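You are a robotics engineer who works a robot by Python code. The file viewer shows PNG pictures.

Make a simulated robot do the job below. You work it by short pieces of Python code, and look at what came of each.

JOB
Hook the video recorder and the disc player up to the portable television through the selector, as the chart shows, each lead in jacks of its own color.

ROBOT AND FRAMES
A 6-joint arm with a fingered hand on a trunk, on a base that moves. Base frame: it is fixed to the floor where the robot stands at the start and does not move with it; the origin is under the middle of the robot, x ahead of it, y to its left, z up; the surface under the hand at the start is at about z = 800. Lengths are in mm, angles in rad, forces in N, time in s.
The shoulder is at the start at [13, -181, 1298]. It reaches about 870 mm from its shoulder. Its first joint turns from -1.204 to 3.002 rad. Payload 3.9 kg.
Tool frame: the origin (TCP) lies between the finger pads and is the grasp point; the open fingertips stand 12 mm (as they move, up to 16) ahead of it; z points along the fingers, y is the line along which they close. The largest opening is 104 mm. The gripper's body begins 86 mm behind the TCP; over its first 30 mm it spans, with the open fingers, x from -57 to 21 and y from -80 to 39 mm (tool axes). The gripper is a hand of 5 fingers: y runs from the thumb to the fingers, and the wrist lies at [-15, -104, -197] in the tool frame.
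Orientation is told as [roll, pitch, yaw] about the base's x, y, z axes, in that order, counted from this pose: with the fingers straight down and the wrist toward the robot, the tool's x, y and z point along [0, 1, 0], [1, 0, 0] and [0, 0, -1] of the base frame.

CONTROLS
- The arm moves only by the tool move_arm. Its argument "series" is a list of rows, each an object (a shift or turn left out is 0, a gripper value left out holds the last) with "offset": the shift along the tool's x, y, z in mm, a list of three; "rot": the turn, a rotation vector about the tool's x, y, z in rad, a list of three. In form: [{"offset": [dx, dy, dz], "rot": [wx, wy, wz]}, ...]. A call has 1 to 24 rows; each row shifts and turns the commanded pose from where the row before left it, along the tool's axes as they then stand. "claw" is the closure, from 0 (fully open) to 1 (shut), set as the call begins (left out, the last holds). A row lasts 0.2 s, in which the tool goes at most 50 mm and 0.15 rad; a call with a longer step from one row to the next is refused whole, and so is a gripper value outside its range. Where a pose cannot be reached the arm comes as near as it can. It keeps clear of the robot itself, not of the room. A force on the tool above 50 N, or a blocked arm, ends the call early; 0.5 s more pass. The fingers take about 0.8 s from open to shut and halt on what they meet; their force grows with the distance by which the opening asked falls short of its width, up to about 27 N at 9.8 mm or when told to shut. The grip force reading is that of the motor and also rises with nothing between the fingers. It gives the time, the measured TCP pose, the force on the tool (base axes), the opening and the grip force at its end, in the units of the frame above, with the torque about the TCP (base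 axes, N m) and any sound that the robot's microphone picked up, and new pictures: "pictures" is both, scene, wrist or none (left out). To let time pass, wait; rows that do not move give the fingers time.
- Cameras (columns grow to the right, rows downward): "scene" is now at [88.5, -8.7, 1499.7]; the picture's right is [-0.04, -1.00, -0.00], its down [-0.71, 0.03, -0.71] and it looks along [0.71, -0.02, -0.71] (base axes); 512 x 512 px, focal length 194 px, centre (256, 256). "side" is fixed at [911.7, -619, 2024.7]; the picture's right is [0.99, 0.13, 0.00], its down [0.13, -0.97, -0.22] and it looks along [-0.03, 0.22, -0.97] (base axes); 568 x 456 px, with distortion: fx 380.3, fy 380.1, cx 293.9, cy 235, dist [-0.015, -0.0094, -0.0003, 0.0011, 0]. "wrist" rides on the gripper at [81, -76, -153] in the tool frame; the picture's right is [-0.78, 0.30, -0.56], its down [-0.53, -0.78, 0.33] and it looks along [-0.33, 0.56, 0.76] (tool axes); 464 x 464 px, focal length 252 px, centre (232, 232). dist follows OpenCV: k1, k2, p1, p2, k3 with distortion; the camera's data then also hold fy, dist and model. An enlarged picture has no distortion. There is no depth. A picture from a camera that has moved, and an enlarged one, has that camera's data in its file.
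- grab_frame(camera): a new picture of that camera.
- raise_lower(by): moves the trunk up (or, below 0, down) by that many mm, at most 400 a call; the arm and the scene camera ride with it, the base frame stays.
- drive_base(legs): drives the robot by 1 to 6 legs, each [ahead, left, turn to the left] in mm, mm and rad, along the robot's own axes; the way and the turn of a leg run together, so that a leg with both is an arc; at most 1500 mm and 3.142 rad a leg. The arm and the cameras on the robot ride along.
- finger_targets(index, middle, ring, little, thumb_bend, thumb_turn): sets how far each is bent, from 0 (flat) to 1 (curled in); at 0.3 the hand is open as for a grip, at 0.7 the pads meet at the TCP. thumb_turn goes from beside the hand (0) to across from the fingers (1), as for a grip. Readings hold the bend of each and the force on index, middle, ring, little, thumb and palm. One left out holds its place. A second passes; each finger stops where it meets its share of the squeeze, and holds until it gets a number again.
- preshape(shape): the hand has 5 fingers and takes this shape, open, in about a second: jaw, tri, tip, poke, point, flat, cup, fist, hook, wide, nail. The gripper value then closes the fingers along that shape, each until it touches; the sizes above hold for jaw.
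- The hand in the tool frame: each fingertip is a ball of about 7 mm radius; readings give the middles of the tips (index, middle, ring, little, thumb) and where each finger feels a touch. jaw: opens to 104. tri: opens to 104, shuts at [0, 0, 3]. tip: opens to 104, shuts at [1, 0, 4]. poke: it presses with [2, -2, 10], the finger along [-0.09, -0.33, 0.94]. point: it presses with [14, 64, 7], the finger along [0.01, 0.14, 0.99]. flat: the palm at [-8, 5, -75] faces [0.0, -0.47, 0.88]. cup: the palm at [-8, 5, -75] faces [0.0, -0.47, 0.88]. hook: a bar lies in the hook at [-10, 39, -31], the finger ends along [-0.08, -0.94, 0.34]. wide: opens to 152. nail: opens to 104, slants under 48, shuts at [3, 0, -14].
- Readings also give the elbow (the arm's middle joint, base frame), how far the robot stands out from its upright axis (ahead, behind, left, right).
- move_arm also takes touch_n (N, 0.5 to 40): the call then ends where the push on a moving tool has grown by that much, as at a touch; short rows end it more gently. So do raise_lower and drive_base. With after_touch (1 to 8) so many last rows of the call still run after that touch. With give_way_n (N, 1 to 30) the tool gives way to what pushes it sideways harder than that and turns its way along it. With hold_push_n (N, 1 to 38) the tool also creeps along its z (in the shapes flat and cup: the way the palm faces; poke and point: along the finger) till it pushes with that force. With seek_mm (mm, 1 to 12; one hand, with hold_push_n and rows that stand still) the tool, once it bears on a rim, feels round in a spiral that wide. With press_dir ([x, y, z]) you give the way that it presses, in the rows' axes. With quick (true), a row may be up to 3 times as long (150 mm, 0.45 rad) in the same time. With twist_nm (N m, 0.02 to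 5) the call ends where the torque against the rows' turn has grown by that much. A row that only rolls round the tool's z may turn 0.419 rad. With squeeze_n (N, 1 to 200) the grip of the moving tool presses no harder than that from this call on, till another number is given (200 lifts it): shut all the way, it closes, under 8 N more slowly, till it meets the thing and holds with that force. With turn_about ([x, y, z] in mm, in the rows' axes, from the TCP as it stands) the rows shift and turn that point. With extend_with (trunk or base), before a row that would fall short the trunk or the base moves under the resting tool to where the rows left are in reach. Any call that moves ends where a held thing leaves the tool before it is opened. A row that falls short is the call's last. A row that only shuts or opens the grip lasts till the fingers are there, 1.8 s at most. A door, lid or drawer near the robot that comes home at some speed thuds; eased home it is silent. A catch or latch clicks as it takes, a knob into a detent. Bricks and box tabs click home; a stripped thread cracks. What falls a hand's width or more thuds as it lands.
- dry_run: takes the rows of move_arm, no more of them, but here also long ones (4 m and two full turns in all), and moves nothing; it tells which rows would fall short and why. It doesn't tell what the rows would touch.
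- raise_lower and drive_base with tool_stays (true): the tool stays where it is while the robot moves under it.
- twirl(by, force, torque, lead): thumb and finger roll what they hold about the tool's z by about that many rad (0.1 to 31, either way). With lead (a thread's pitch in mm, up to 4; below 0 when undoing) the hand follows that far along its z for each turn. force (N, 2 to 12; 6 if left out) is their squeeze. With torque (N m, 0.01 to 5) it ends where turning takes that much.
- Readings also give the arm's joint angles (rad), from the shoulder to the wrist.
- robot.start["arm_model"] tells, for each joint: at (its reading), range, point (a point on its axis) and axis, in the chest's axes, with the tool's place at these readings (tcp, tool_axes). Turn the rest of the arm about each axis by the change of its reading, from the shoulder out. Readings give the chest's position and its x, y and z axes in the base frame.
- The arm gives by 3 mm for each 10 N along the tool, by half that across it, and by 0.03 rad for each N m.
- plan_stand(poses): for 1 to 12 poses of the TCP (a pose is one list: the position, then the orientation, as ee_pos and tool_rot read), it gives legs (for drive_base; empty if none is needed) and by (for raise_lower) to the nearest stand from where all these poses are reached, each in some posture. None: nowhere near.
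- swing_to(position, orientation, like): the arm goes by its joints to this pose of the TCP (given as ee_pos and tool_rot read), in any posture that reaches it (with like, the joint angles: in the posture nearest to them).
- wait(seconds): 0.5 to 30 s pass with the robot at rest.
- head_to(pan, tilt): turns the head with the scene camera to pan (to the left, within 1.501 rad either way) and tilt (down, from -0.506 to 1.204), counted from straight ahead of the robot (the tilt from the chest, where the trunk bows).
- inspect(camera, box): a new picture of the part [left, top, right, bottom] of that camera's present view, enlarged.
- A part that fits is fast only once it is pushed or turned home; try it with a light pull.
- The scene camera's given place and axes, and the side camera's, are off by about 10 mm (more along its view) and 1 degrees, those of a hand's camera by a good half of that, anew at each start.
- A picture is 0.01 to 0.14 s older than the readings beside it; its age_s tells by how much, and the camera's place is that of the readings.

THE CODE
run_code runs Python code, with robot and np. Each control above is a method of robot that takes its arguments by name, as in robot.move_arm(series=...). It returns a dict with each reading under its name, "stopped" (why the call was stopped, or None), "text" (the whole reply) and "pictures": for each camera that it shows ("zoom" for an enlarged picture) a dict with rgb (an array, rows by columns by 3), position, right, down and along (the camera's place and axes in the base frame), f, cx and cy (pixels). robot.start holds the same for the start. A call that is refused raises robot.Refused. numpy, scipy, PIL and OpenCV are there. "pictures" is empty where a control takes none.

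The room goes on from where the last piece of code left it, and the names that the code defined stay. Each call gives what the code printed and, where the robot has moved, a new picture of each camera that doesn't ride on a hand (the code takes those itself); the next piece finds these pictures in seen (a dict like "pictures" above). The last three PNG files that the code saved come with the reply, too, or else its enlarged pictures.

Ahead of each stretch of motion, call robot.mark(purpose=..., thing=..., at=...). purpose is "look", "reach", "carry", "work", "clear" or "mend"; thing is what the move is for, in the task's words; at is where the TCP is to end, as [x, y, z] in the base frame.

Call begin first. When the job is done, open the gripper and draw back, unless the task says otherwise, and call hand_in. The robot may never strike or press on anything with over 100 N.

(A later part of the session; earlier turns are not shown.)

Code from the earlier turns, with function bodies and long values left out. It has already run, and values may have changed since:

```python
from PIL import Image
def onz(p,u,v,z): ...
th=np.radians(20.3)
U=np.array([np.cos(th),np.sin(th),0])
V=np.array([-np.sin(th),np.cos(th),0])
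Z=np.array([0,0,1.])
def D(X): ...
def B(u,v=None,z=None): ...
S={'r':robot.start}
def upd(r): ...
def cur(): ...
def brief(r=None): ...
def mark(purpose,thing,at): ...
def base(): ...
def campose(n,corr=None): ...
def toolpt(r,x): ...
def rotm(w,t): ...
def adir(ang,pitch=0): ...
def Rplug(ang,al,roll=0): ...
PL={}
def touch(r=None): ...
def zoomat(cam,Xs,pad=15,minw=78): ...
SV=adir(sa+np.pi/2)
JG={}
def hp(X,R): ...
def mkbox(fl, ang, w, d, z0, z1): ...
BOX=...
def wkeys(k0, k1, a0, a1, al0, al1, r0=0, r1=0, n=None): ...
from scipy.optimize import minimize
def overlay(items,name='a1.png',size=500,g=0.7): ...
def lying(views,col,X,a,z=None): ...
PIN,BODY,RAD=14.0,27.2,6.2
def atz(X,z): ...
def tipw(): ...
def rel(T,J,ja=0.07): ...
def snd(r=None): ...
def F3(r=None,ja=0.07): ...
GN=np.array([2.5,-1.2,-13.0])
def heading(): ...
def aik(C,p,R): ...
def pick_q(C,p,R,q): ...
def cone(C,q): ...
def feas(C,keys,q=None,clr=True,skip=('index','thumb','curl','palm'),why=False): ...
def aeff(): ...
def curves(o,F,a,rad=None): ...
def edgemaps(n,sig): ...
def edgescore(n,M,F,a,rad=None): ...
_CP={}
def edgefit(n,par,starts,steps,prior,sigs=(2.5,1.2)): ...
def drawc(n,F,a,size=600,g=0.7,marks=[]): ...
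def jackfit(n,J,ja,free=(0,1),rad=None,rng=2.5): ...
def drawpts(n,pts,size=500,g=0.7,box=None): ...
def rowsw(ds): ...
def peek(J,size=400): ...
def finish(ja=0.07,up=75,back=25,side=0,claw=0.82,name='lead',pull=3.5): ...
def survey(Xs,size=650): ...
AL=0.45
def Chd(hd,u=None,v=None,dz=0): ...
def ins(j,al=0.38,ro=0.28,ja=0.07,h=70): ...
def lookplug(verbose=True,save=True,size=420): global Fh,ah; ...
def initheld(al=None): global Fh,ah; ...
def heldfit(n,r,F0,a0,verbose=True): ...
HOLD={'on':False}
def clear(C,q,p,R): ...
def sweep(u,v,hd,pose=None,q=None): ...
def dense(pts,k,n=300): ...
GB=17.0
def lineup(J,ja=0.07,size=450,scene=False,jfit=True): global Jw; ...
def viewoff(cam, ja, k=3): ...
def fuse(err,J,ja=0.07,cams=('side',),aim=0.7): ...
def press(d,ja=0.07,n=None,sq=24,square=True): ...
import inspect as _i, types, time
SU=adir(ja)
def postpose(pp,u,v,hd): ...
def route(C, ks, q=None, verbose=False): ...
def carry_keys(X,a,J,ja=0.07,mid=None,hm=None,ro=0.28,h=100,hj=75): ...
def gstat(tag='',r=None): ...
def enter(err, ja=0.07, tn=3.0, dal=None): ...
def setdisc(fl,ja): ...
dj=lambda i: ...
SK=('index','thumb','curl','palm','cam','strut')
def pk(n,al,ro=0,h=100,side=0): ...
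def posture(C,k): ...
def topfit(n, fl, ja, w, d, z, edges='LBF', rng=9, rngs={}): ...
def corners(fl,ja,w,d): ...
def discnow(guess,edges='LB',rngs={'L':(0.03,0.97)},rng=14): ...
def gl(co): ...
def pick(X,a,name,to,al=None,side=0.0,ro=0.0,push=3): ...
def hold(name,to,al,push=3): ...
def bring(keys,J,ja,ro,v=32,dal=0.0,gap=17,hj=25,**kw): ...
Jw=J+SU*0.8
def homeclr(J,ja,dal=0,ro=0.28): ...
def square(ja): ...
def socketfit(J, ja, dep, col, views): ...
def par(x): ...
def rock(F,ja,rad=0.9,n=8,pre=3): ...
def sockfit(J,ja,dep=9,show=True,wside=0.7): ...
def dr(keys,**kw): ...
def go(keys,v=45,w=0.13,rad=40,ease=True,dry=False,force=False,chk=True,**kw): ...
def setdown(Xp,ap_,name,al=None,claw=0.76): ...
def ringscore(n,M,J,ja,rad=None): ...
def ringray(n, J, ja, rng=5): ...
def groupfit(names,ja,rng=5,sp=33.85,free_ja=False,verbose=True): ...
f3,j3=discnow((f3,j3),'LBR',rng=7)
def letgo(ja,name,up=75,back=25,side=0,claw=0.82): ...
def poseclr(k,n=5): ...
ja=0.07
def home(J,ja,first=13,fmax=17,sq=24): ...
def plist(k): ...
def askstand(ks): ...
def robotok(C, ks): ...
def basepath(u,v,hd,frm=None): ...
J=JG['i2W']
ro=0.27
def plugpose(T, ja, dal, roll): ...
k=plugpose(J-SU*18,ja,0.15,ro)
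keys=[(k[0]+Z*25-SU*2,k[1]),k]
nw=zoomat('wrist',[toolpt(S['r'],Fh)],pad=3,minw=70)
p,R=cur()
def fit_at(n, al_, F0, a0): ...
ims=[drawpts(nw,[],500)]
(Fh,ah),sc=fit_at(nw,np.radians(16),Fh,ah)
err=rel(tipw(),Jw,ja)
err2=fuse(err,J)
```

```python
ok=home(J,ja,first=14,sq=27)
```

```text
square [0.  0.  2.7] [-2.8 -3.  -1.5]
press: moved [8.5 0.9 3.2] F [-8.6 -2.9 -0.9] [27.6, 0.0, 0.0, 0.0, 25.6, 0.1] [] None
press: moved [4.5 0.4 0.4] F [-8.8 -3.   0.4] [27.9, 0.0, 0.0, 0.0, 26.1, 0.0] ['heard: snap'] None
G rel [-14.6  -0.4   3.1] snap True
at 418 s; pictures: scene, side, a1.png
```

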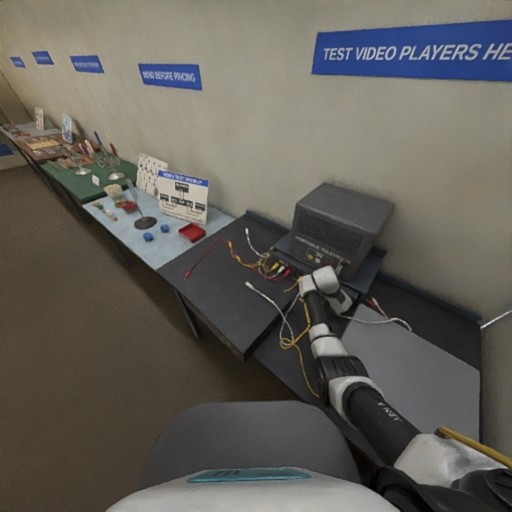

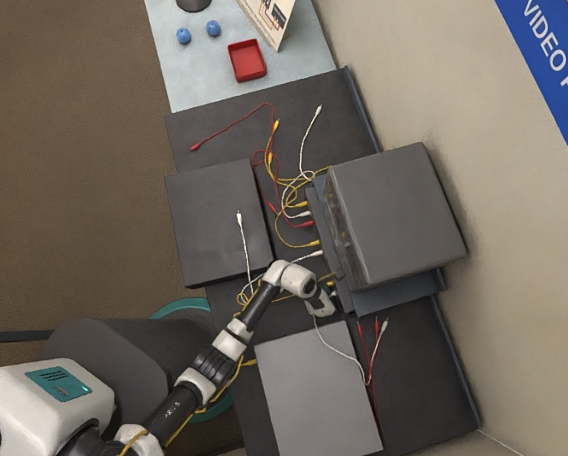

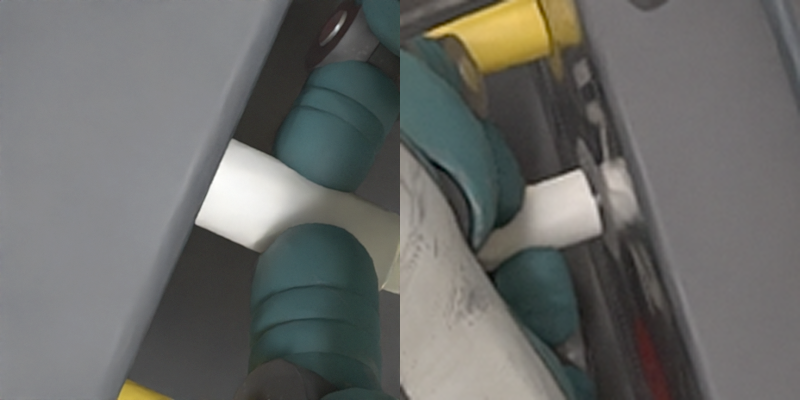

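```python
HOLD['on']=False;print(finish(ja,up=115,back=20,side=-75,name='white lead'));brief()
nd=zoomat('side',[JG['i2W']],pad=5);nd2=zoomat('side',[B(850,-960,806),B(940,-960,806),B(830,-1180,806)],pad=8)
ns=zoomat('scene',[JG['i2W']],pad=5,minw=60)
overlay([(nd,[],[]),(ns,[],[])],size=480);overlay([(nd2,[],[])],size=750,name='a2.png')
```

```text
pull: F [ 3.2 -4.3 -2.9] moved [-2.3 -0.4  0.6] []
open gap 19.5 [0.0, 0.1, 0.1, 0.0, 0.0, 0.1] [-0.4  0.3 -0.2] []
[]
True
t 422.8 stop None D [ 755.  -928.7  943.1] rpy [0.385, 0.269, -1.088] F [ 0.1  0.8 -0.7] M [0.01, 0.0, -0.01] gap 19.0 ff [0.1, 0.1, 0.0, 0.1, 0.0, 0.0] q [0.29, 0.192, 0.0, 1.655, -0.344, -1.892, 2.22]
at 423 s; pictures: scene, side, a1.png, a2.png
```

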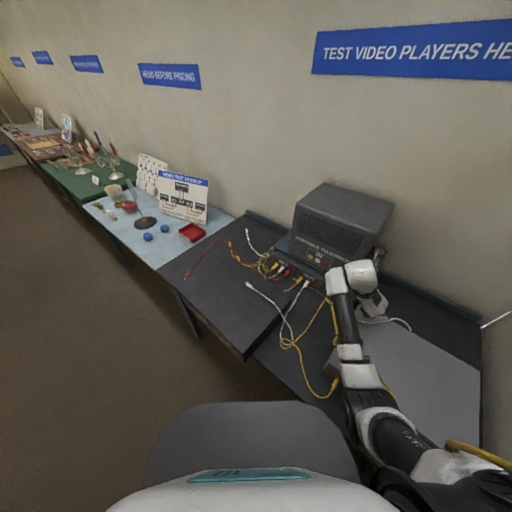

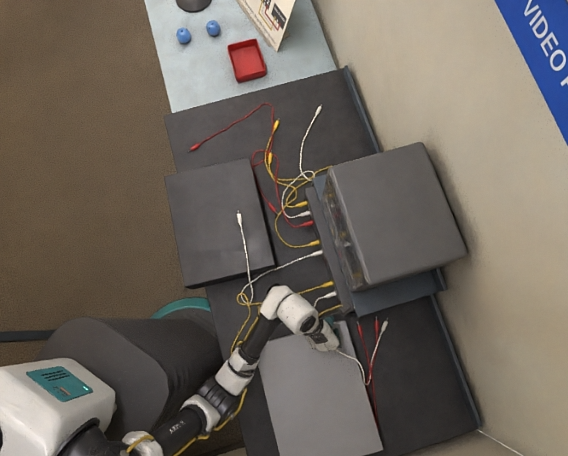

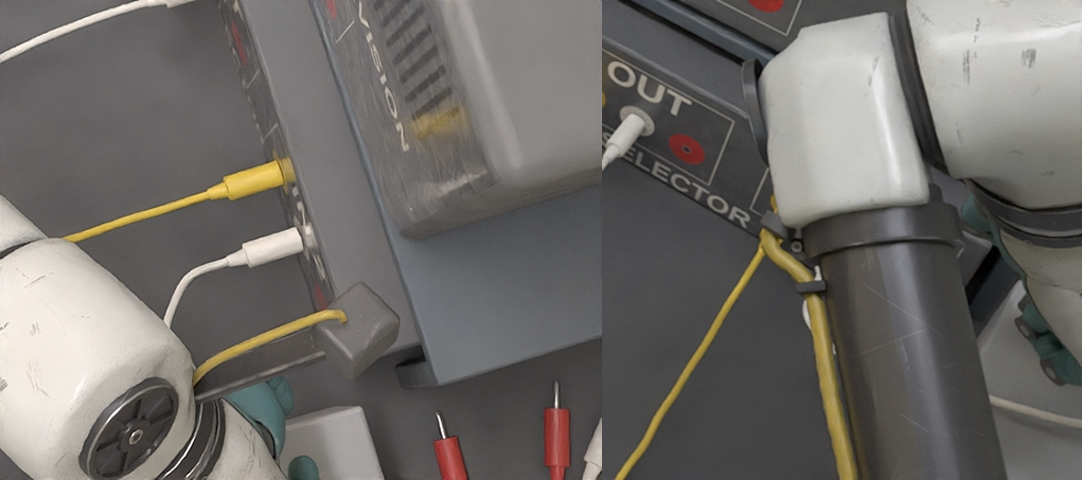

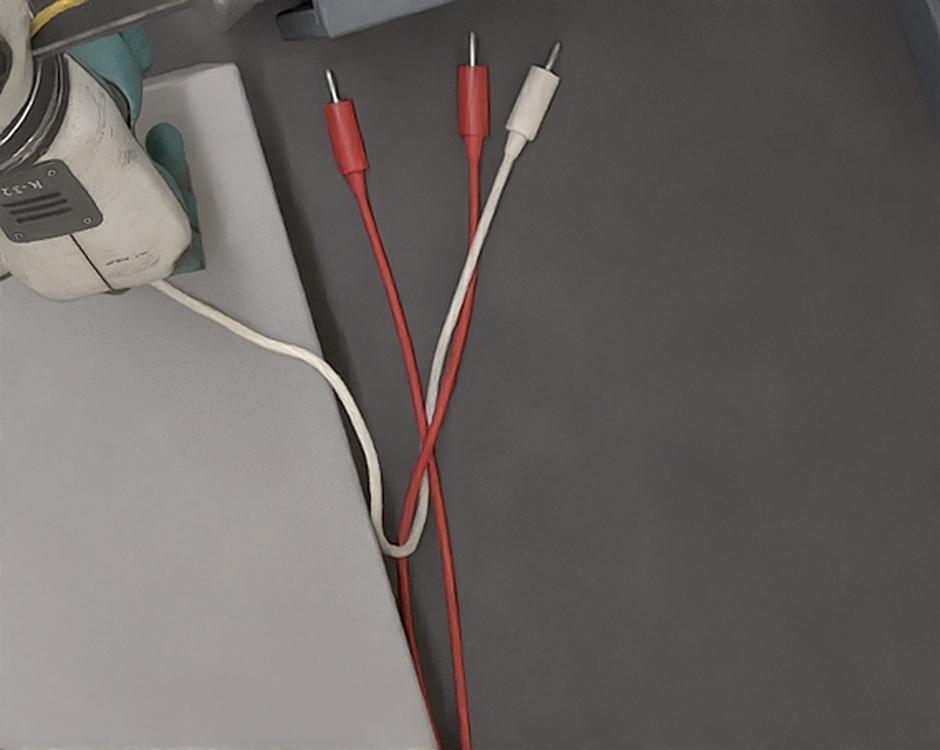

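```python
kd=750/453;o_=[]
for n,(t_,r_) in {'rC1':((331,70),(353,173)),'rC2':((473,33),(474,136)),'wC1':((558,42),(518,136))}.items():
    tip=onz(nd2,t_[0]/kd,t_[1]/kd,806);rear=onz(nd2,r_[0]/kd,r_[1]/kd,806);d=D(tip-rear);a_=np.arctan2(d[1],d[0])
    X1,a1,s=lying([nd2],n[0],atz(tip-adir(a_)*31,806.2),a_);PL[n]=(X1,a1);print(n,D(X1).round(1),np.degrees(a1).round(1),round(s))
hd=base()[1]-th;initheld(0.36)
for dz in (0,-30,-50,-70,-90,-110):
    C=Chd(hd,dz=dz);print(dz,feas(C,pk('rC2',AL),why=True,skip=SK),feas(C,ins('i2R',0.4,0.2,h=62),why=True,skip=SK),feas(C,[hp(PL['wC1'][0]+U*20,Rplug(1.1,AL))],why=True,skip=SK))
```

```text
rC1 [ 841.  -973.   806.2] 90.0 428
rC2 [ 894.8 -970.5  806.2] 76.4 420
wC1 [ 916.8 -976.2  806.2] 50.8 400
0 (0.0, 'neck-disc') (0.26, 'lim') (-0.05, 'lim')
-30 (0.0, 'neck-disc') (0.18, 'lim') (0.07, 'fore-disc')
-50 (0.0, 'neck-disc') (0.14, 'lim') (0.07, 'fore-disc')
-70 (0.0, 'neck-disc') (0.09, 'lim') (0.07, 'fore-disc')
-90 (0.0, 'neck-disc') (0.04, 'lim') (0.07, 'fore-disc')
-110 (0.0, 'neck-disc') (-1, 'start') (0.07, 'fore-disc')
at 423 s; pictures: none, as the robot has not moved
```

```python
X,a=PL['rC2'];Rr=Rplug(a+0.1,0.2,0.24);it=np.array([3.0,38,-1.0])
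for a_,al_,ro_ in ((a,0.45,0.07),(a+0.1,0.42,0.07),(a+0.15,0.42,0.08)): print(poseclr(hp(X,Rplug(a_,al_,ro_))))
def ipose(u,v,z,R=None): R=Rr if R is None else R;return B(u,v,z)-R@it,R
print(poseclr(ipose(914.5,-957,809),7),poseclr(ipose(909,-978,809),7),poseclr(ipose(938,-987,809),7))
p,R=cur();k1=ipose(905,-985,935);keys=wkeys(cur(),k1,heading(),a+0.1,0.385,0.2,0.27,0.24);keys=[(k[0]+Z*12*np.sin(np.pi*(i+1)/len(keys)),k[1]) for i,k in enumerate(keys)]+[ipose(914,-958,870),ipose(914,-958,840)]
go(keys,dry=True)
```

```text
(np.float64(0.48), [('curl-desk', 1), ('index-desk', 3), ('neck-disc', 7), ('thumb-desk', 7), ('palm-desk', 21)])
(np.float64(0.45), [('curl-desk', 2), ('index-desk', 4), ('thumb-desk', 7), ('neck-disc', 12), ('palm-desk', 23)])
(np.float64(0.43), [('curl-desk', 2), ('index-desk', 3), ('thumb-desk', 8), ('neck-disc', 15), ('palm-desk', 22)])
(np.float64(0.46), [('thumb-riser', 15), ('index-desk', 23), ('curl-desk', 26), ('cam-tv', 27), ('index-riser', 28), ('palm-riser', 32), ('thumb-sel', 34)]) (np.float64(0.55), [('index-desk', 23), ('curl-desk', 26), ('thumb-disc', 31), ('thumb-riser', 35), ('thumb-desk', 38), ('cam-tv', 48), ('index-riser', 49)]) (np.float64(0.24), [('index-desk', 23), ('curl-desk', 26), ('thumb-desk', 38), ('thumb-riser', 46), ('palm-desk', 54), ('cam-tv', 59), ('thumb-disc', 60)])
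  robot: ok
n 14 err 0 margin 0.15 maxdq 0.18 end [ 0.49  0.5   0.    0.97  0.31 -1.09  0.76] | clear [('thumb-riser', 16, 13), ('cam-tv', 24, 4), ('index-riser', 29, 13)]
  min cone 0.34
at 423 s; pictures: scene, side
```

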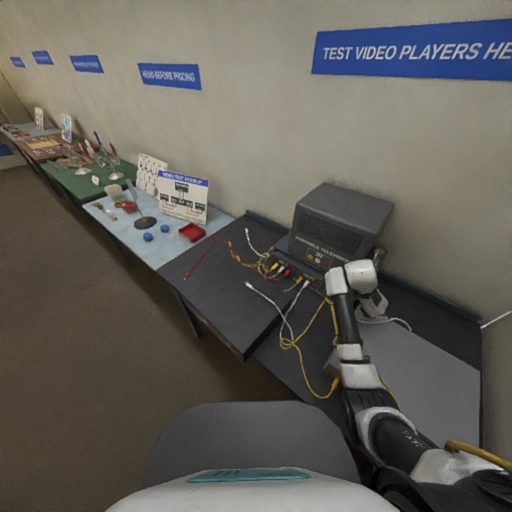

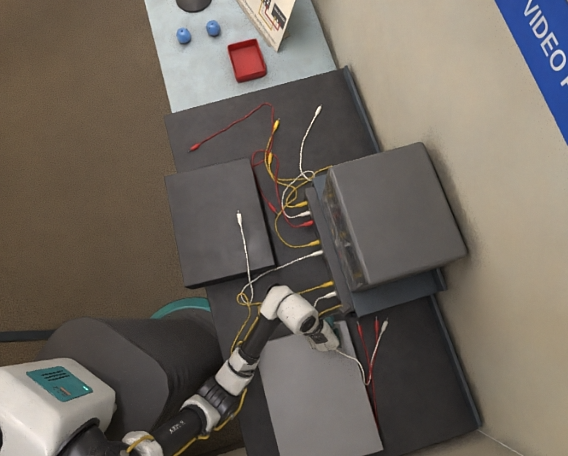

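```python
Rr=Rplug(1.63,0.22,0.25);k1=ipose(908,-990,935);keys=wkeys(cur(),k1,heading(),1.63,0.385,0.22,0.27,0.25);keys=[(k[0]+Z*14*np.sin(np.pi*(i+1)/len(keys))-V*10*np.sin(np.pi*(i+1)/len(keys)),k[1]) for i,k in enumerate(keys)]+[ipose(914,-959,875),ipose(914,-958,845)]
mark('reach','white lead',ipose(914,-958,809)[0]);go(keys,dry=True)
r=go(keys,claw=0.42,rad=25);print(r['fingertips'],r['finger_gap']);it=np.array(r['fingertips'][0]);print(D(toolpt(r,it)).round(1),D(toolpt(r,r['fingertips'][4])).round(1))
nw=zoomat('wrist',[PL['rC2'][0],PL['wC1'][0],toolpt(r,it),PL['rC2'][0]+V*30],pad=35);o_=[]
for n in ('wC1','rC2'):
    X1,a1,s=lying([nw],n[0],*PL[n]);print(n,D(X1).round(1),np.degrees(a1).round(1),round(s));o_.append((X1+GB*adir(a1),adir(a1)));PL[n+'w']=(X1,a1)
overlay([(nw,o_,[])],size=520)
```

```text
robot: ok
n 15 err 0 margin 0.15 maxdq 0.17 end [ 0.5   0.55  0.    0.96  0.48 -1.09  0.51] | clear []
  min cone 0.31
[[0.1, 36.2, -5.5], [-9.5, -4.0, -47.9], [-25.2, -7.0, -55.5], [-35.7, -8.6, -61.1], [-0.5, -37.2, -5.0]] 60.1
[ 913.5 -960.5  850.1] [ 842.4 -965.1  867.6]
wC1 [ 917.3 -977.1  806.2] 51.1 300
rC2 [ 895.4 -971.4  806.2] 74.7 426
at 426 s; pictures: scene, side, a1.png
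```

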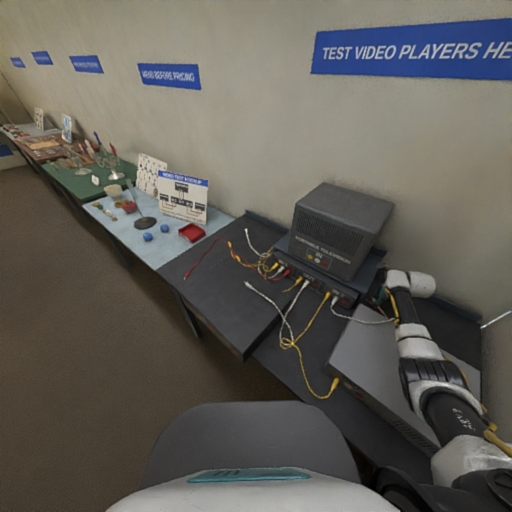

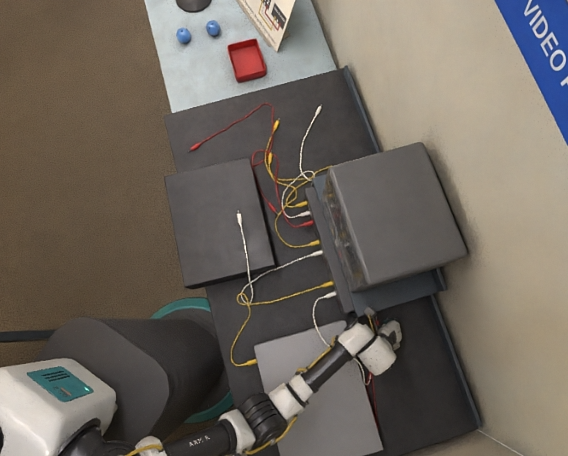

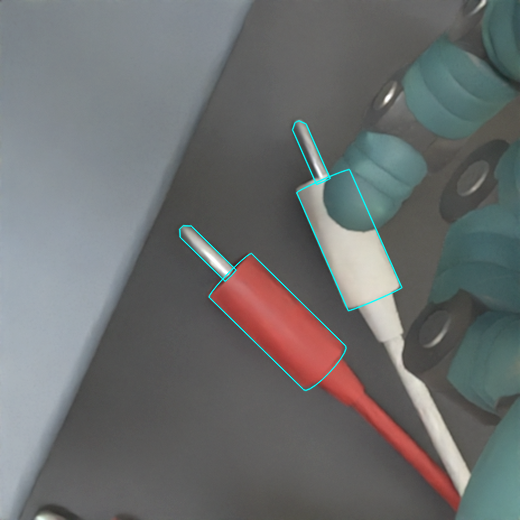

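```python
r=go([ipose(913,-956,830),ipose(913,-956,810.5)],v=10,rad=4,force=True,touch_n=4);print(D(toolpt(r,it)).round(1),r['force'],touch())
n1=zoomat('wrist',[PL['rC2'][0],PL['wC1'][0]+U*25,PL['rC2'][0]+V*30],pad=35);ims=[drawpts(n1,[],420)]
if toolpt(r,it)[2]<813.5:
    mark('work','white lead',ipose(940,-988,810.5)[0])
    r=go([ipose(914,-966,810),ipose(911,-979,810),ipose(924,-987,810),ipose(942,-990,810)],v=9,rad=5,force=True,touch_n=6);print(D(toolpt(r,it)).round(1),r['force'],touch())
    n2=zoomat('wrist',[PL['rC2'][0],PL['wC1'][0]+U*45,PL['rC2'][0]+V*30],pad=35);ims.append(drawpts(n2,[],420))
Image.fromarray(np.hstack(ims)).save('a1.png')
```

```text
[ 912.7 -955.8  812.8] [0.0, 0.4, -0.8] []
STOPPED stopped in row 6: the force on the tool changed by as much as was aske
[ 919.9 -985.   808.3] [0.2, 0.1, -0.6] []
at 432 s; pictures: scene, side, a1.png
```

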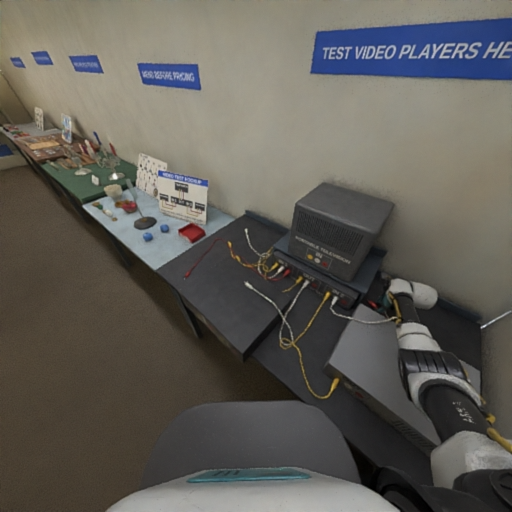

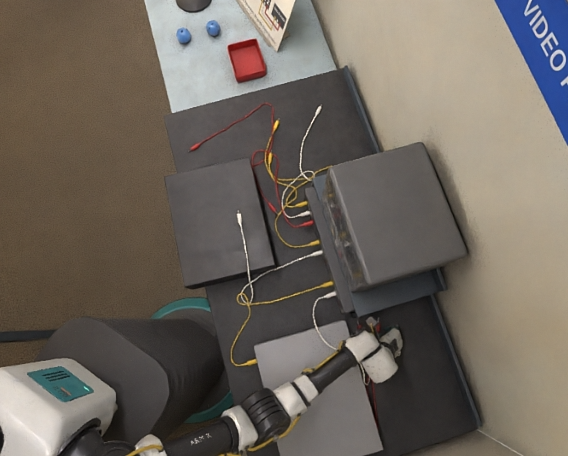

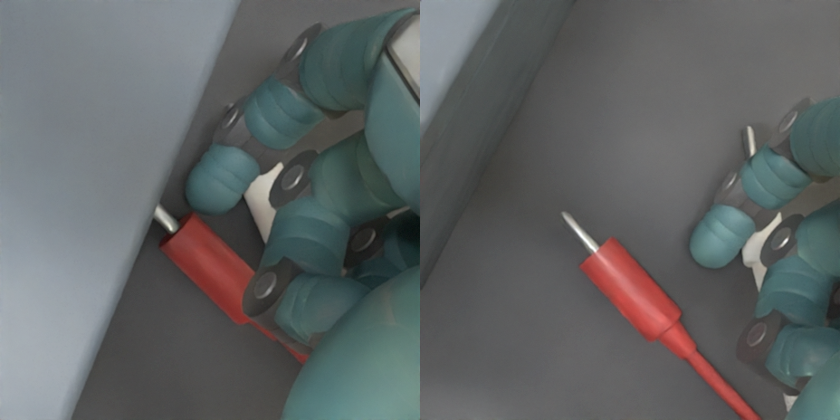

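```python
r=go([ipose(928,-987,811),ipose(940,-989,811)],v=9,rad=4,force=True);print(D(toolpt(r,it)).round(1),r['force'],touch())
X,a=PL['rC2w'];al=0.43;ag=a+0.07;mark('reach','red lead',X)
p,R=cur();r=go([(p+Z*22-U*8,R),hp(X+Z*40,Rplug(ag,al,0.07))],v=18,rad=10,claw=0.8)
nw=zoomat('wrist',[X,PL['wC1'][0]+U*45,X+V*30,X-V*30],pad=35)
X,a,s=lying([nw],'r',X,a);print(D(X).round(1),np.degrees(a).round(1),round(s));overlay([(nw,[(X+GB*adir(a),adir(a))],[])],size=480);print(poseclr(hp(X,Rplug(a+0.05,al,0.07))))
```

```text
[ 942.7 -989.3  812.2] [-0.6, -0.8, 0.2] []
n 6 err 0 margin 0.1 maxdq 0.28 end [ 0.32  0.54  0.    1.04  0.36 -0.74  0.94] | clear []
cone 0.07851840079606238
Traceback (most recent call last):
  File "code233", line 3, in <module>
    p,R=cur();r=go([(p+Z*22-U*8,R),hp(X+Z*40,Rplug(ag,al,0.07))],v=18,rad=10,claw=0.8)
                ~~^^^^^^^^^^^^^^^^^^^^^^^^^^^^^^^^^^^^^^^^^^^^^^^^^^^^^^^^^^^^^^^^^^^^
  File "code197", line 7, in go
    r=_go0(keys,v,w,rad,ease,dry,force,chk,**kw)
  File "code80", line 10, in go
    check(poses);print('cone',cn);raise Exception('path refused by my check')
                                  ^^^^^^^^^^^^^^^^^^^^^^^^^^^^^^^^^^^^^^^^^^^
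Exception: path refused by my check
at 433 s; pictures: scene, side
```

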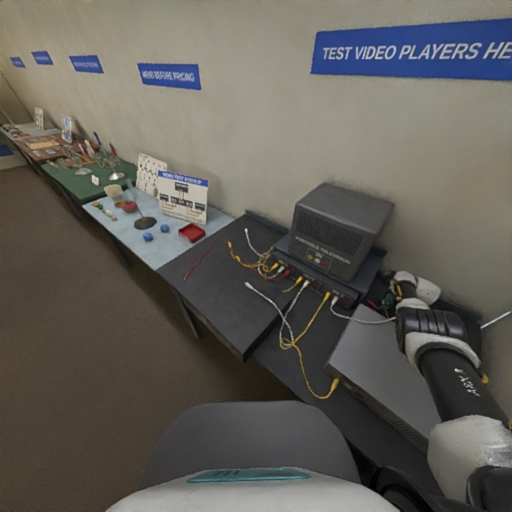

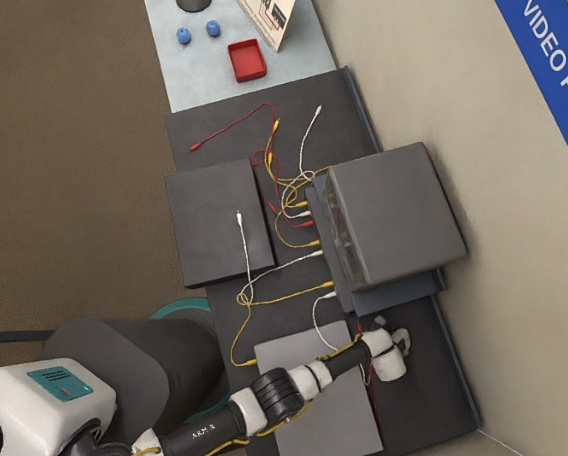

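```python
p,R=cur();r=go([(p+Z*22-U*8,R),hp(X+Z*40,Rplug(ag,al,0.07))],v=18,rad=10,claw=0.8,force=True)
nw=zoomat('wrist',[X,PL['wC1'][0]+U*45,X+V*30,X-V*30],pad=35)
X,a,s=lying([nw],'r',X,a);print(D(X).round(1),np.degrees(a).round(1),round(s));overlay([(nw,[(X+GB*adir(a),adir(a))],[])],size=480);print(poseclr(hp(X,Rplug(a+0.05,al,0.07))))
```

```text
[ 899.2 -974.9  806.2] 71.9 295
(np.float64(0.45), [('curl-desk', 1), ('index-desk', 4), ('thumb-desk', 7), ('neck-disc', 10), ('palm-desk', 22)])
at 435 s; pictures: scene, side, a1.png
```

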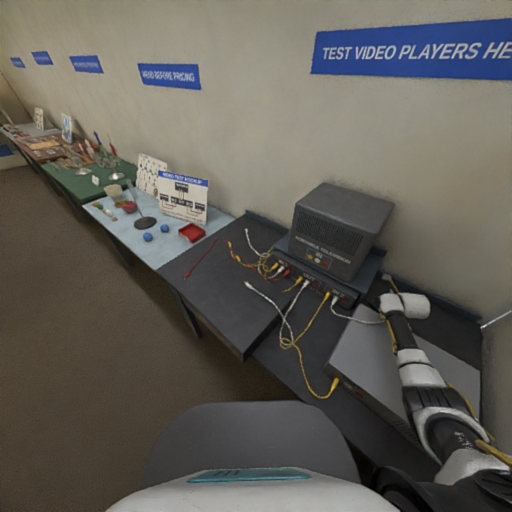

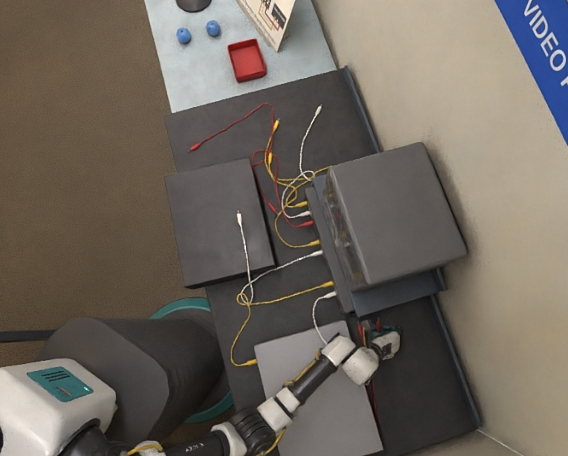

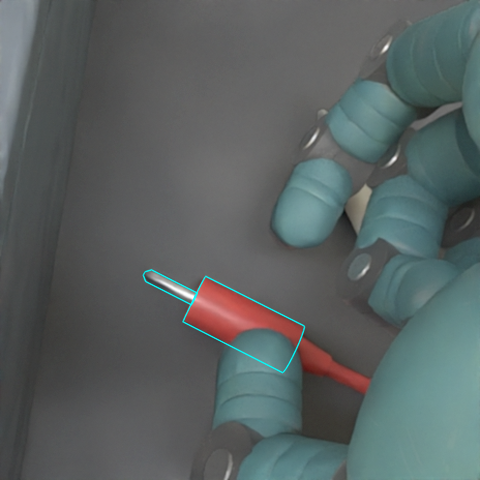

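```python
kw_=480/464
for uv in ((358,207),(322,112)): x_=onz(nw,uv[0]/kw_,uv[1]/kw_,808);print(D(x_).round(1),rel(x_,X,a).round(1))
J=JG['i2R'];ro=0.2
ok=pick(X,a+0.04,'red lead',plugpose(J-SU*17,ja,0,ro)[0],al=al,side=1.5,ro=0.06)
```

```text
[ 936.6 -998.9  808. ] [-11.1 -43.    1.8]
[ 964.3 -987.2  808. ] [  8.6 -65.7   1.8]
down G [ 895.5 -972.8  807.8] [1.1 4.1 1.6] [-0.1, 1.2, 2.5] ['touch: [[-2.7, 21.0, -8.2], [-13.7, 38.4, -25.8], -, -, -]']
shut G [ 896.5 -975.2  806.6] gap 7.3 [6.2, 0.0, 0.1, 0.0, 5.2, 0.0] ['touch: [[1.3, 6.4, -11.4], -, -, -, [2.1, -6.9, -13.8]]'] [1.2, -1.1, 3.1]
lifted [9.5, 0.0, 0.1, 0.0, 9.3, 0.0] ['touch: [[4.3, 5.7, -12.9], -, -, -, [3.1, -6.7, -12.9]]']
held [19.7]: ahead 19.0 off [-1.2 -1.4  3.2] al 18.0 yaw -5.8
at 441 s; pictures: scene, side, a1.png
```

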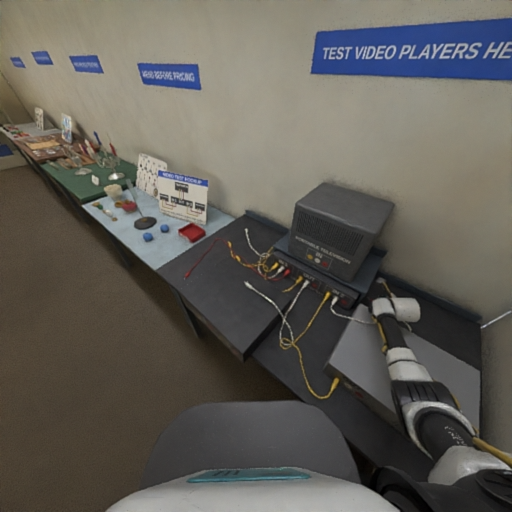

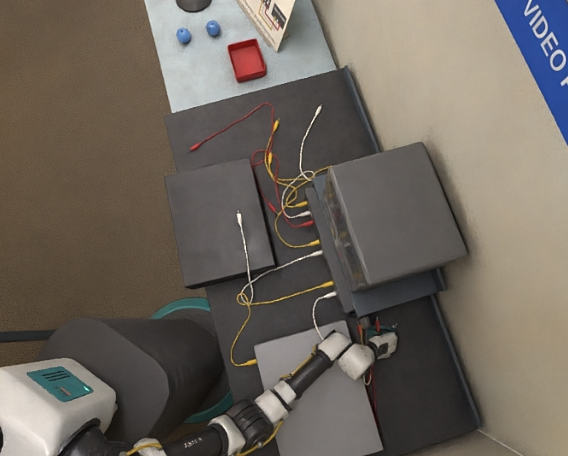

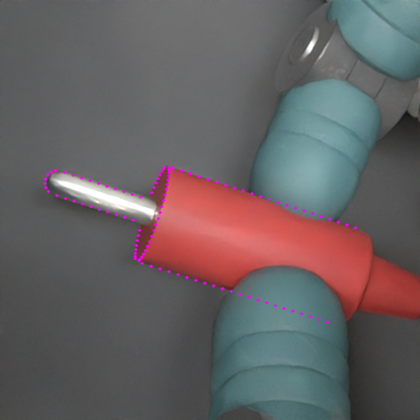

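```python
p,R=cur();m0=hp(B(885,-1000,935),Rplug(a,al,0.06));m_=hp(B(790,-1005,950),Rplug(0.75,al,0.1));m2=hp(B(705,-945,940),Rplug(0.25,al,0.18));tg=plugpose(J-SU*22+Z*62,ja,0.06,ro)
keys=[(p+Z*50-V*15,R),m0,m_,m2,tg];go(keys+[plugpose(J-SU*18,ja,0.06,ro)],dry=True)
r=go(keys,v=30,w=0.12,rad=35);gstat();print(r['force'],snd());lookplug(save=False)
nd=zoomat('side',[B(640,-800,806),B(640,-1300,806),B(1020,-900,806),B(1020,-1300,806)],pad=8);overlay([(nd,[],[])],size=700)
```

```text
robot: ok
n 15 err 0 margin 0.2 maxdq 0.23 end [ 0.39  0.03  0.    1.13 -0.52 -1.62  2.51] | clear [('palm-disc', -2, 14), ('index-disc', 0, 13), ('curl-disc', 15, 13), ('plug-sel', 16, 14), ('plug-riser', 24, 0)]
  min cone 0.34
 t 444.7 gap 5.2 ff 10.7 9.9 mot 10.8 tips [  3.6   7.9 -13.8] [  1.4 -12.6 -15.1] ['touch: [[3.4, 4.2, -11.8], -, -, -, [3.4, -7.6, -11.8]]'] 0.75 0.5
[0.7, -0.7, 0.1] []
held [21.6]: ahead 17.0 off [-0.9 -0.5  3.2] al 15.1 yaw -4.9
at 445 s; pictures: scene, side, a1.png
```

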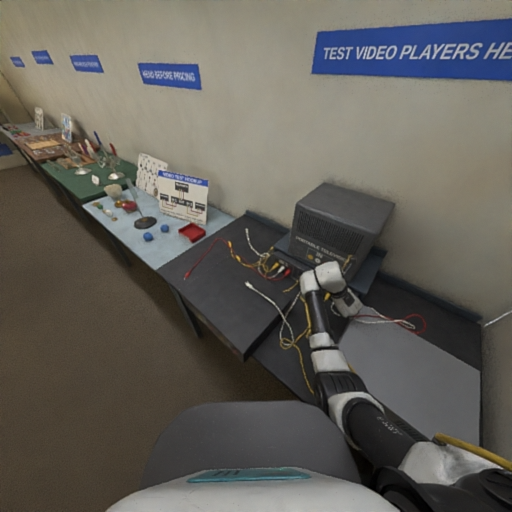

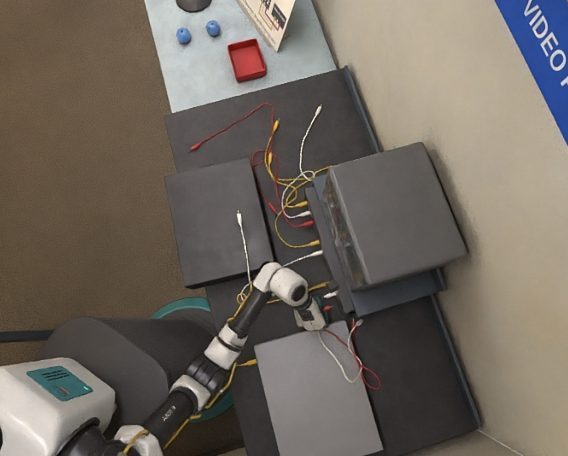

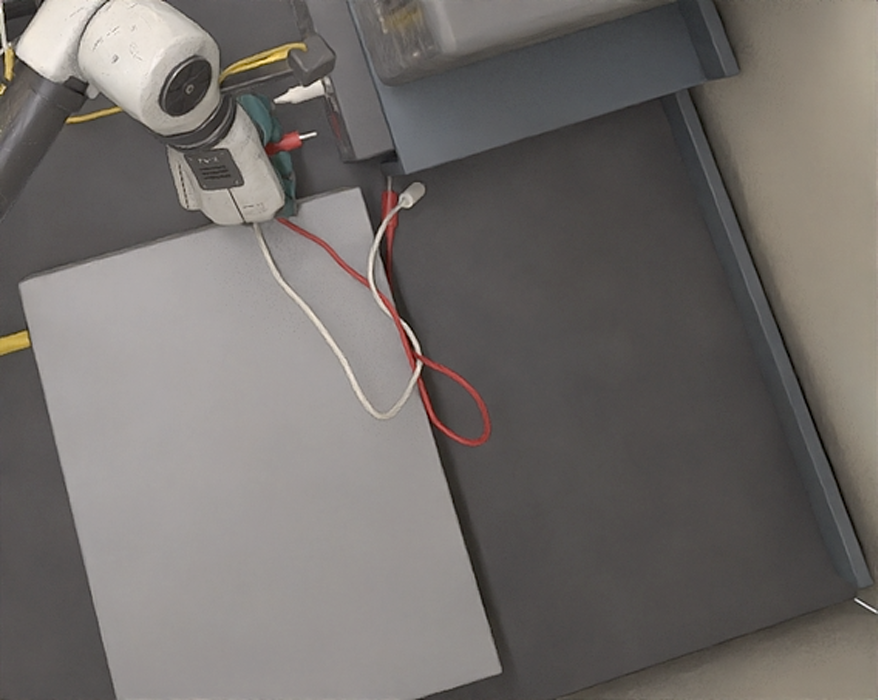

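```python
f3,j3=discnow((f3,j3),'LFR',rngs={'L':(0.03,0.6)},rng=6);BOX['disc']=mkbox(f3,j3,360,275,800,885)
HOLD['on']=False
for ro_ in (0.12,0.16,0.2):
    for gap in (-18,16): print(ro_,gap,poseclr(plugpose(J+SU*gap,ja,0.09,ro_),4))
HOLD['on']=True
```

```text
disc (np.float64(518.0), np.float64(-941.0)) 0.0444 0.27 corner moves [[8.3, -38.3], [-0.8, -38.8], [8.7, -45.2], [-0.4, -45.8]]
0.12 -18 (np.float64(0.37), [('index-disc', 3), ('palm-disc', 4), ('curl-disc', 17), ('cam-tv', 32)])
0.12 16 (np.float64(0.45), [('cam-tv', -1), ('index-disc', 4), ('thumb-sel', 5), ('palm-disc', 5)])
0.16 -18 (np.float64(0.38), [('palm-disc', 1), ('index-disc', 2), ('curl-disc', 16), ('cam-tv', 32)])
0.16 16 (np.float64(0.45), [('cam-tv', -1), ('palm-disc', 2), ('index-disc', 3), ('thumb-sel', 5)])
0.2 -18 (np.float64(0.39), [('palm-disc', 0), ('index-disc', 1), ('curl-disc', 16), ('cam-tv', 33)])
0.2 16 (np.float64(0.46), [('cam-tv', 0), ('palm-disc', 0), ('index-disc', 2), ('thumb-sel', 5)])
at 445 s; pictures: a1.png
```

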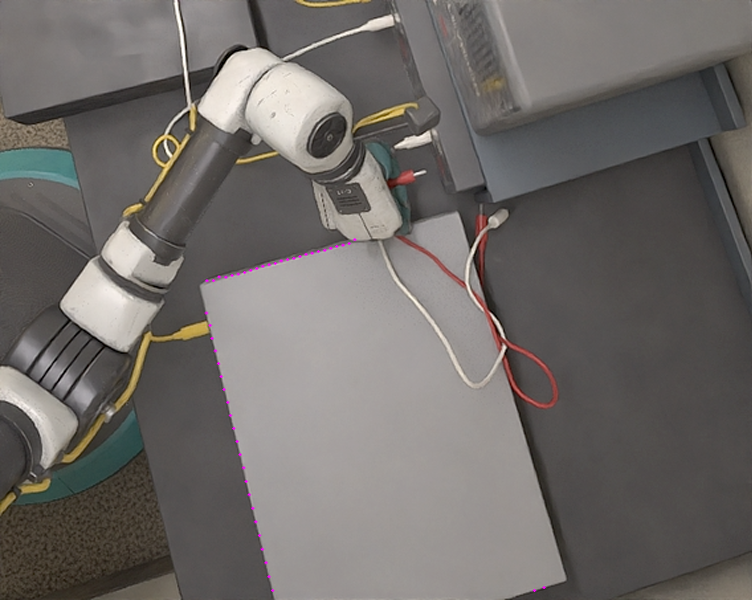

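```python
ro=0.15;k=plugpose(J-SU*18,ja,0.12,ro);keys=[(k[0]+Z*40+SV*5-SU*2,k[1]),(k[0]+Z*10+SV*4,k[1]),k]
r=go(keys,v=16,rad=8,force=True);gstat();print(F3(ja=ja),r['finger forces']);err=lineup(J,size=450)
```

```text
t 446.7 gap 2.9 ff 28.9 23.2 mot 23.7 tips [  3.2   6.9 -12.3] [  2.5 -12.9 -15.6] ['touch: [[2.3, 2.9, -10.2], -, -, -, [4.7, -8.1, -11.3]]'] 0.75 0.5
[2.3 7.8 3.5] [28.9, 0.0, 0.0, 0.1, 23.2, 0.1]
held [22.9]: ahead 18.8 off [-1.1 -0.5  3.2] al 18.3 yaw -3.0
jack by wrist [1.6 0.  0. ] tip rel [-19.1   3.1  -1.8] axis [ 1.   -0.02  0.07] [28.9, 0.0, 0.0, 0.1, 23.2, 0.1] ['touch: [[2.3, 2.9, -10.2], -, -, -, [4.7, -8.1, -11.3]]']
at 449 s; pictures: scene, side, a1.png
```

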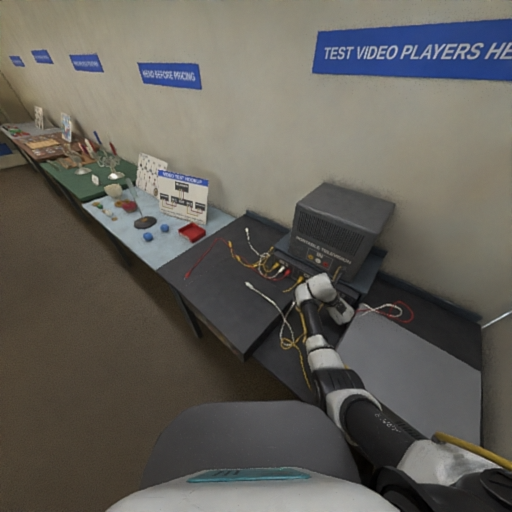

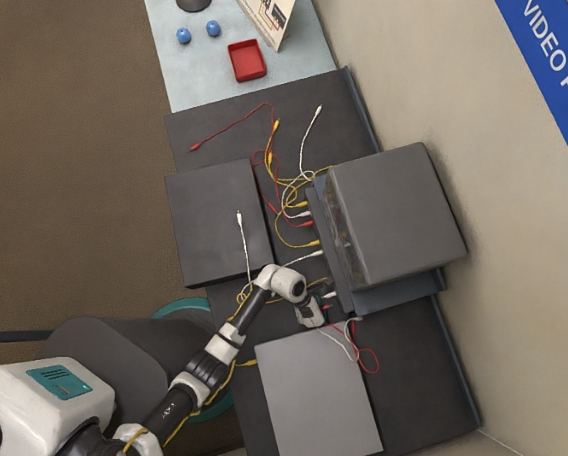

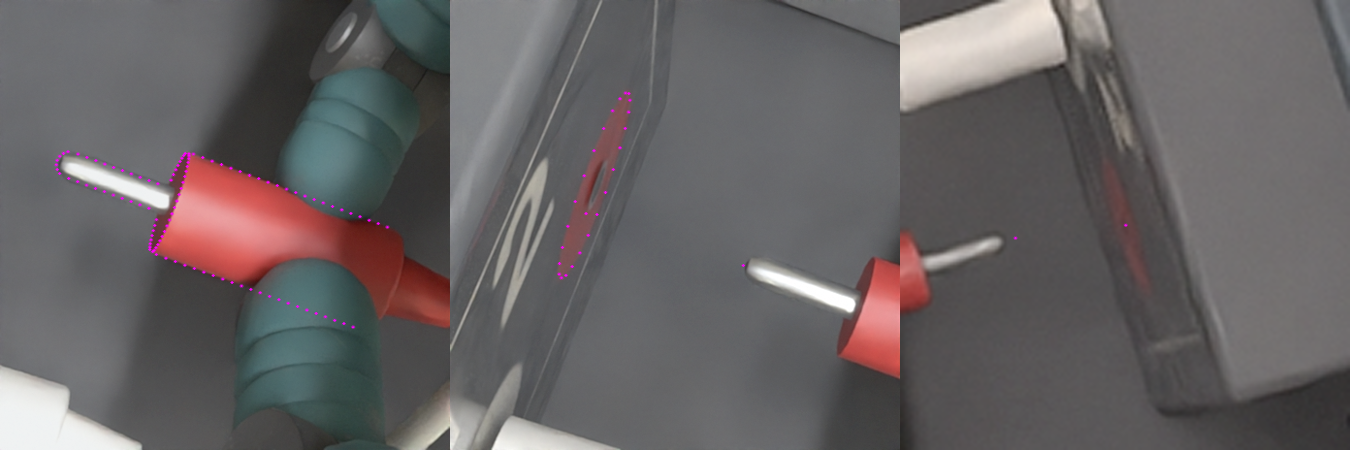

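```python
mark('work','disc player',cur()[0]-SV*10)
r=upd(robot.move_arm(series=rowsw([-SV*3.4]*3+[0*SV,SV*1.5,SV*1.5+Z*0.5,SV*1.0+Z*0.5])));gstat();print(F3(ja=ja),r['finger forces'])
err=lineup(J,size=450)
```

```text
t 450.8 gap 2.7 ff 24.5 23.1 mot 24.2 tips [  3.2   6.9 -12.3] [  1.7 -12.4 -15.4] ['touch: [[2.4, 3.8, -10.3], -, -, -, [3.7, -7.8, -11.0]]'] 0.75 0.5
[1.9 1.  0.7] [24.5, 0.0, 0.0, 0.0, 23.1, 0.0]
held [22.1]: ahead 18.4 off [-1.1 -0.7  3.1] al 18.5 yaw -2.4
jack by wrist [ 1.4 -0.8  0. ] tip rel [-18.2  -6.3  -1.9] axis [ 1.   -0.03  0.06] [24.5, 0.0, 0.0, 0.0, 23.1, 0.0] ['touch: [[2.4, 3.8, -10.3], -, -, -, [3.7, -7.8, -11.0]]']
at 453 s; pictures: scene, side, a1.png
```

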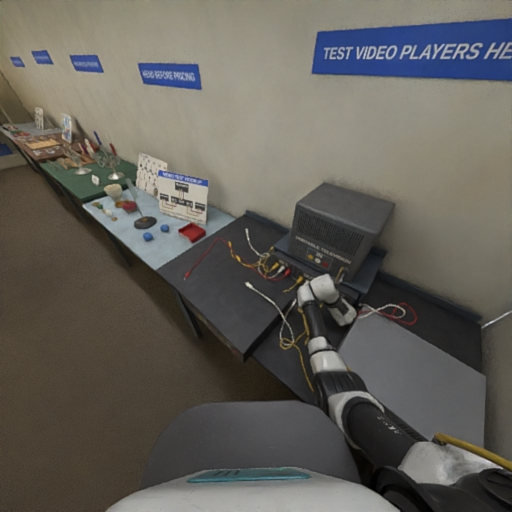

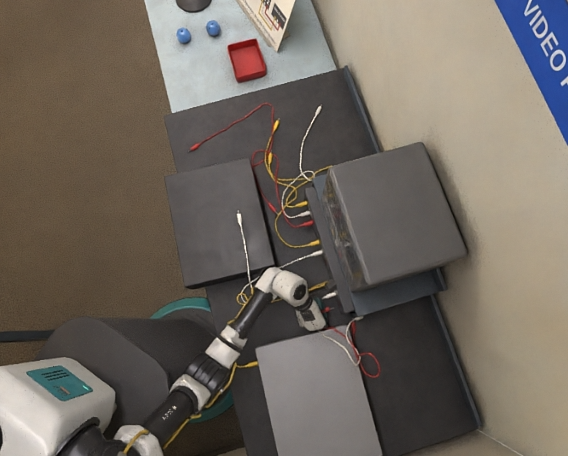

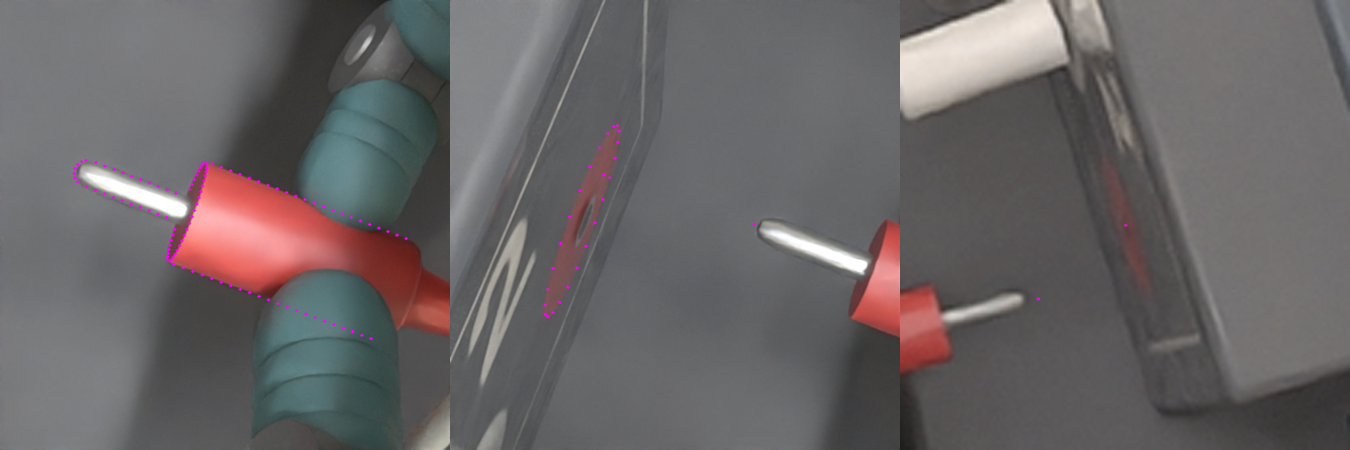

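```python
err2=fuse(err,J);mark('work','red lead',cur()[0]+SU*32+SV*6)
dep=enter(err2,dal=0.07);peek(J);print('tip rel',rel(tipw(),J).round(1),rel(cur()[1]@ah,0).round(2))
if dep>3.4: ok=home(J,ja,first=13,sq=27)
```

```text
side normal [-1. -0.] shifts [-0.7 -0.7 -0.5] along -2.1 score 18.5
fused [-18.2  -6.4  -2.6]
enter: stopped True moved [19.2  7.2  3.3] depth 1.0 F [-0.1  0.5 -0.3] [18.0, 0.0, 0.0, 0.1, 17.6, 0.0] []
tip rel [2.4 0.1 1.4] [ 1.   -0.    0.07]
at 458 s; pictures: scene, side, a1.png
```

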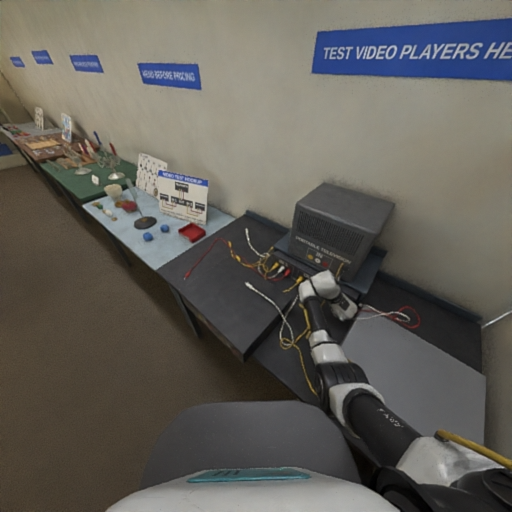

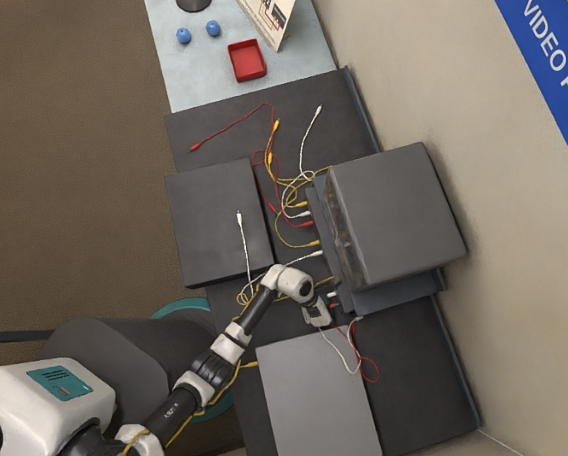

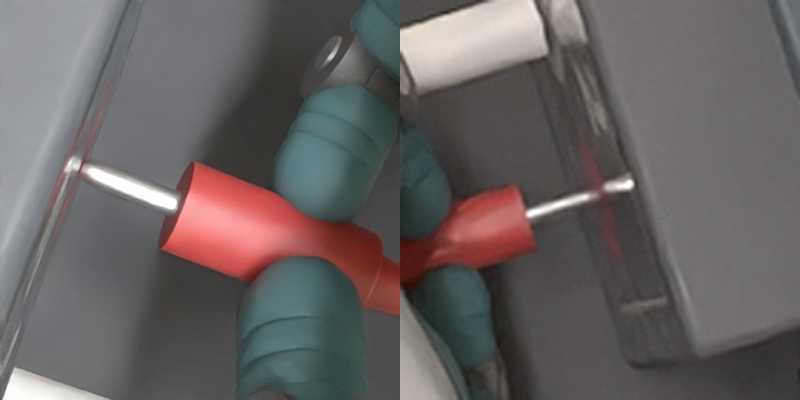

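```python
def retry(dl,dz,ja,tn=3.0):
    a_=adir(ja);p0=cur()[0];c=adir(ja+np.pi/2)*dl+Z*dz
    r=upd(robot.move_arm(series=rowsw([-a_*1.5+c*0.5,c*0.5]+[a_*1.6]*7),touch_n=tn));m=rel(cur()[0],p0,ja);print('retry moved',m.round(1),F3(ja=ja),bool(r['stopped']),r['finger forces']);return m[0]
d_=retry(-1.6,-0.4,ja);peek(J);print('tip rel',rel(tipw(),J).round(1))
if d_>2: ok=home(J,ja,first=13,sq=27)
```

```text
retry moved [ 0.4 -1.6 -2.1] [-0.4  0.6  0. ] True [14.8, 0.0, 0.0, 0.0, 13.7, 0.0]
tip rel [ 2.7 -1.5 -0.7]
at 460 s; pictures: scene, side, a1.png
```

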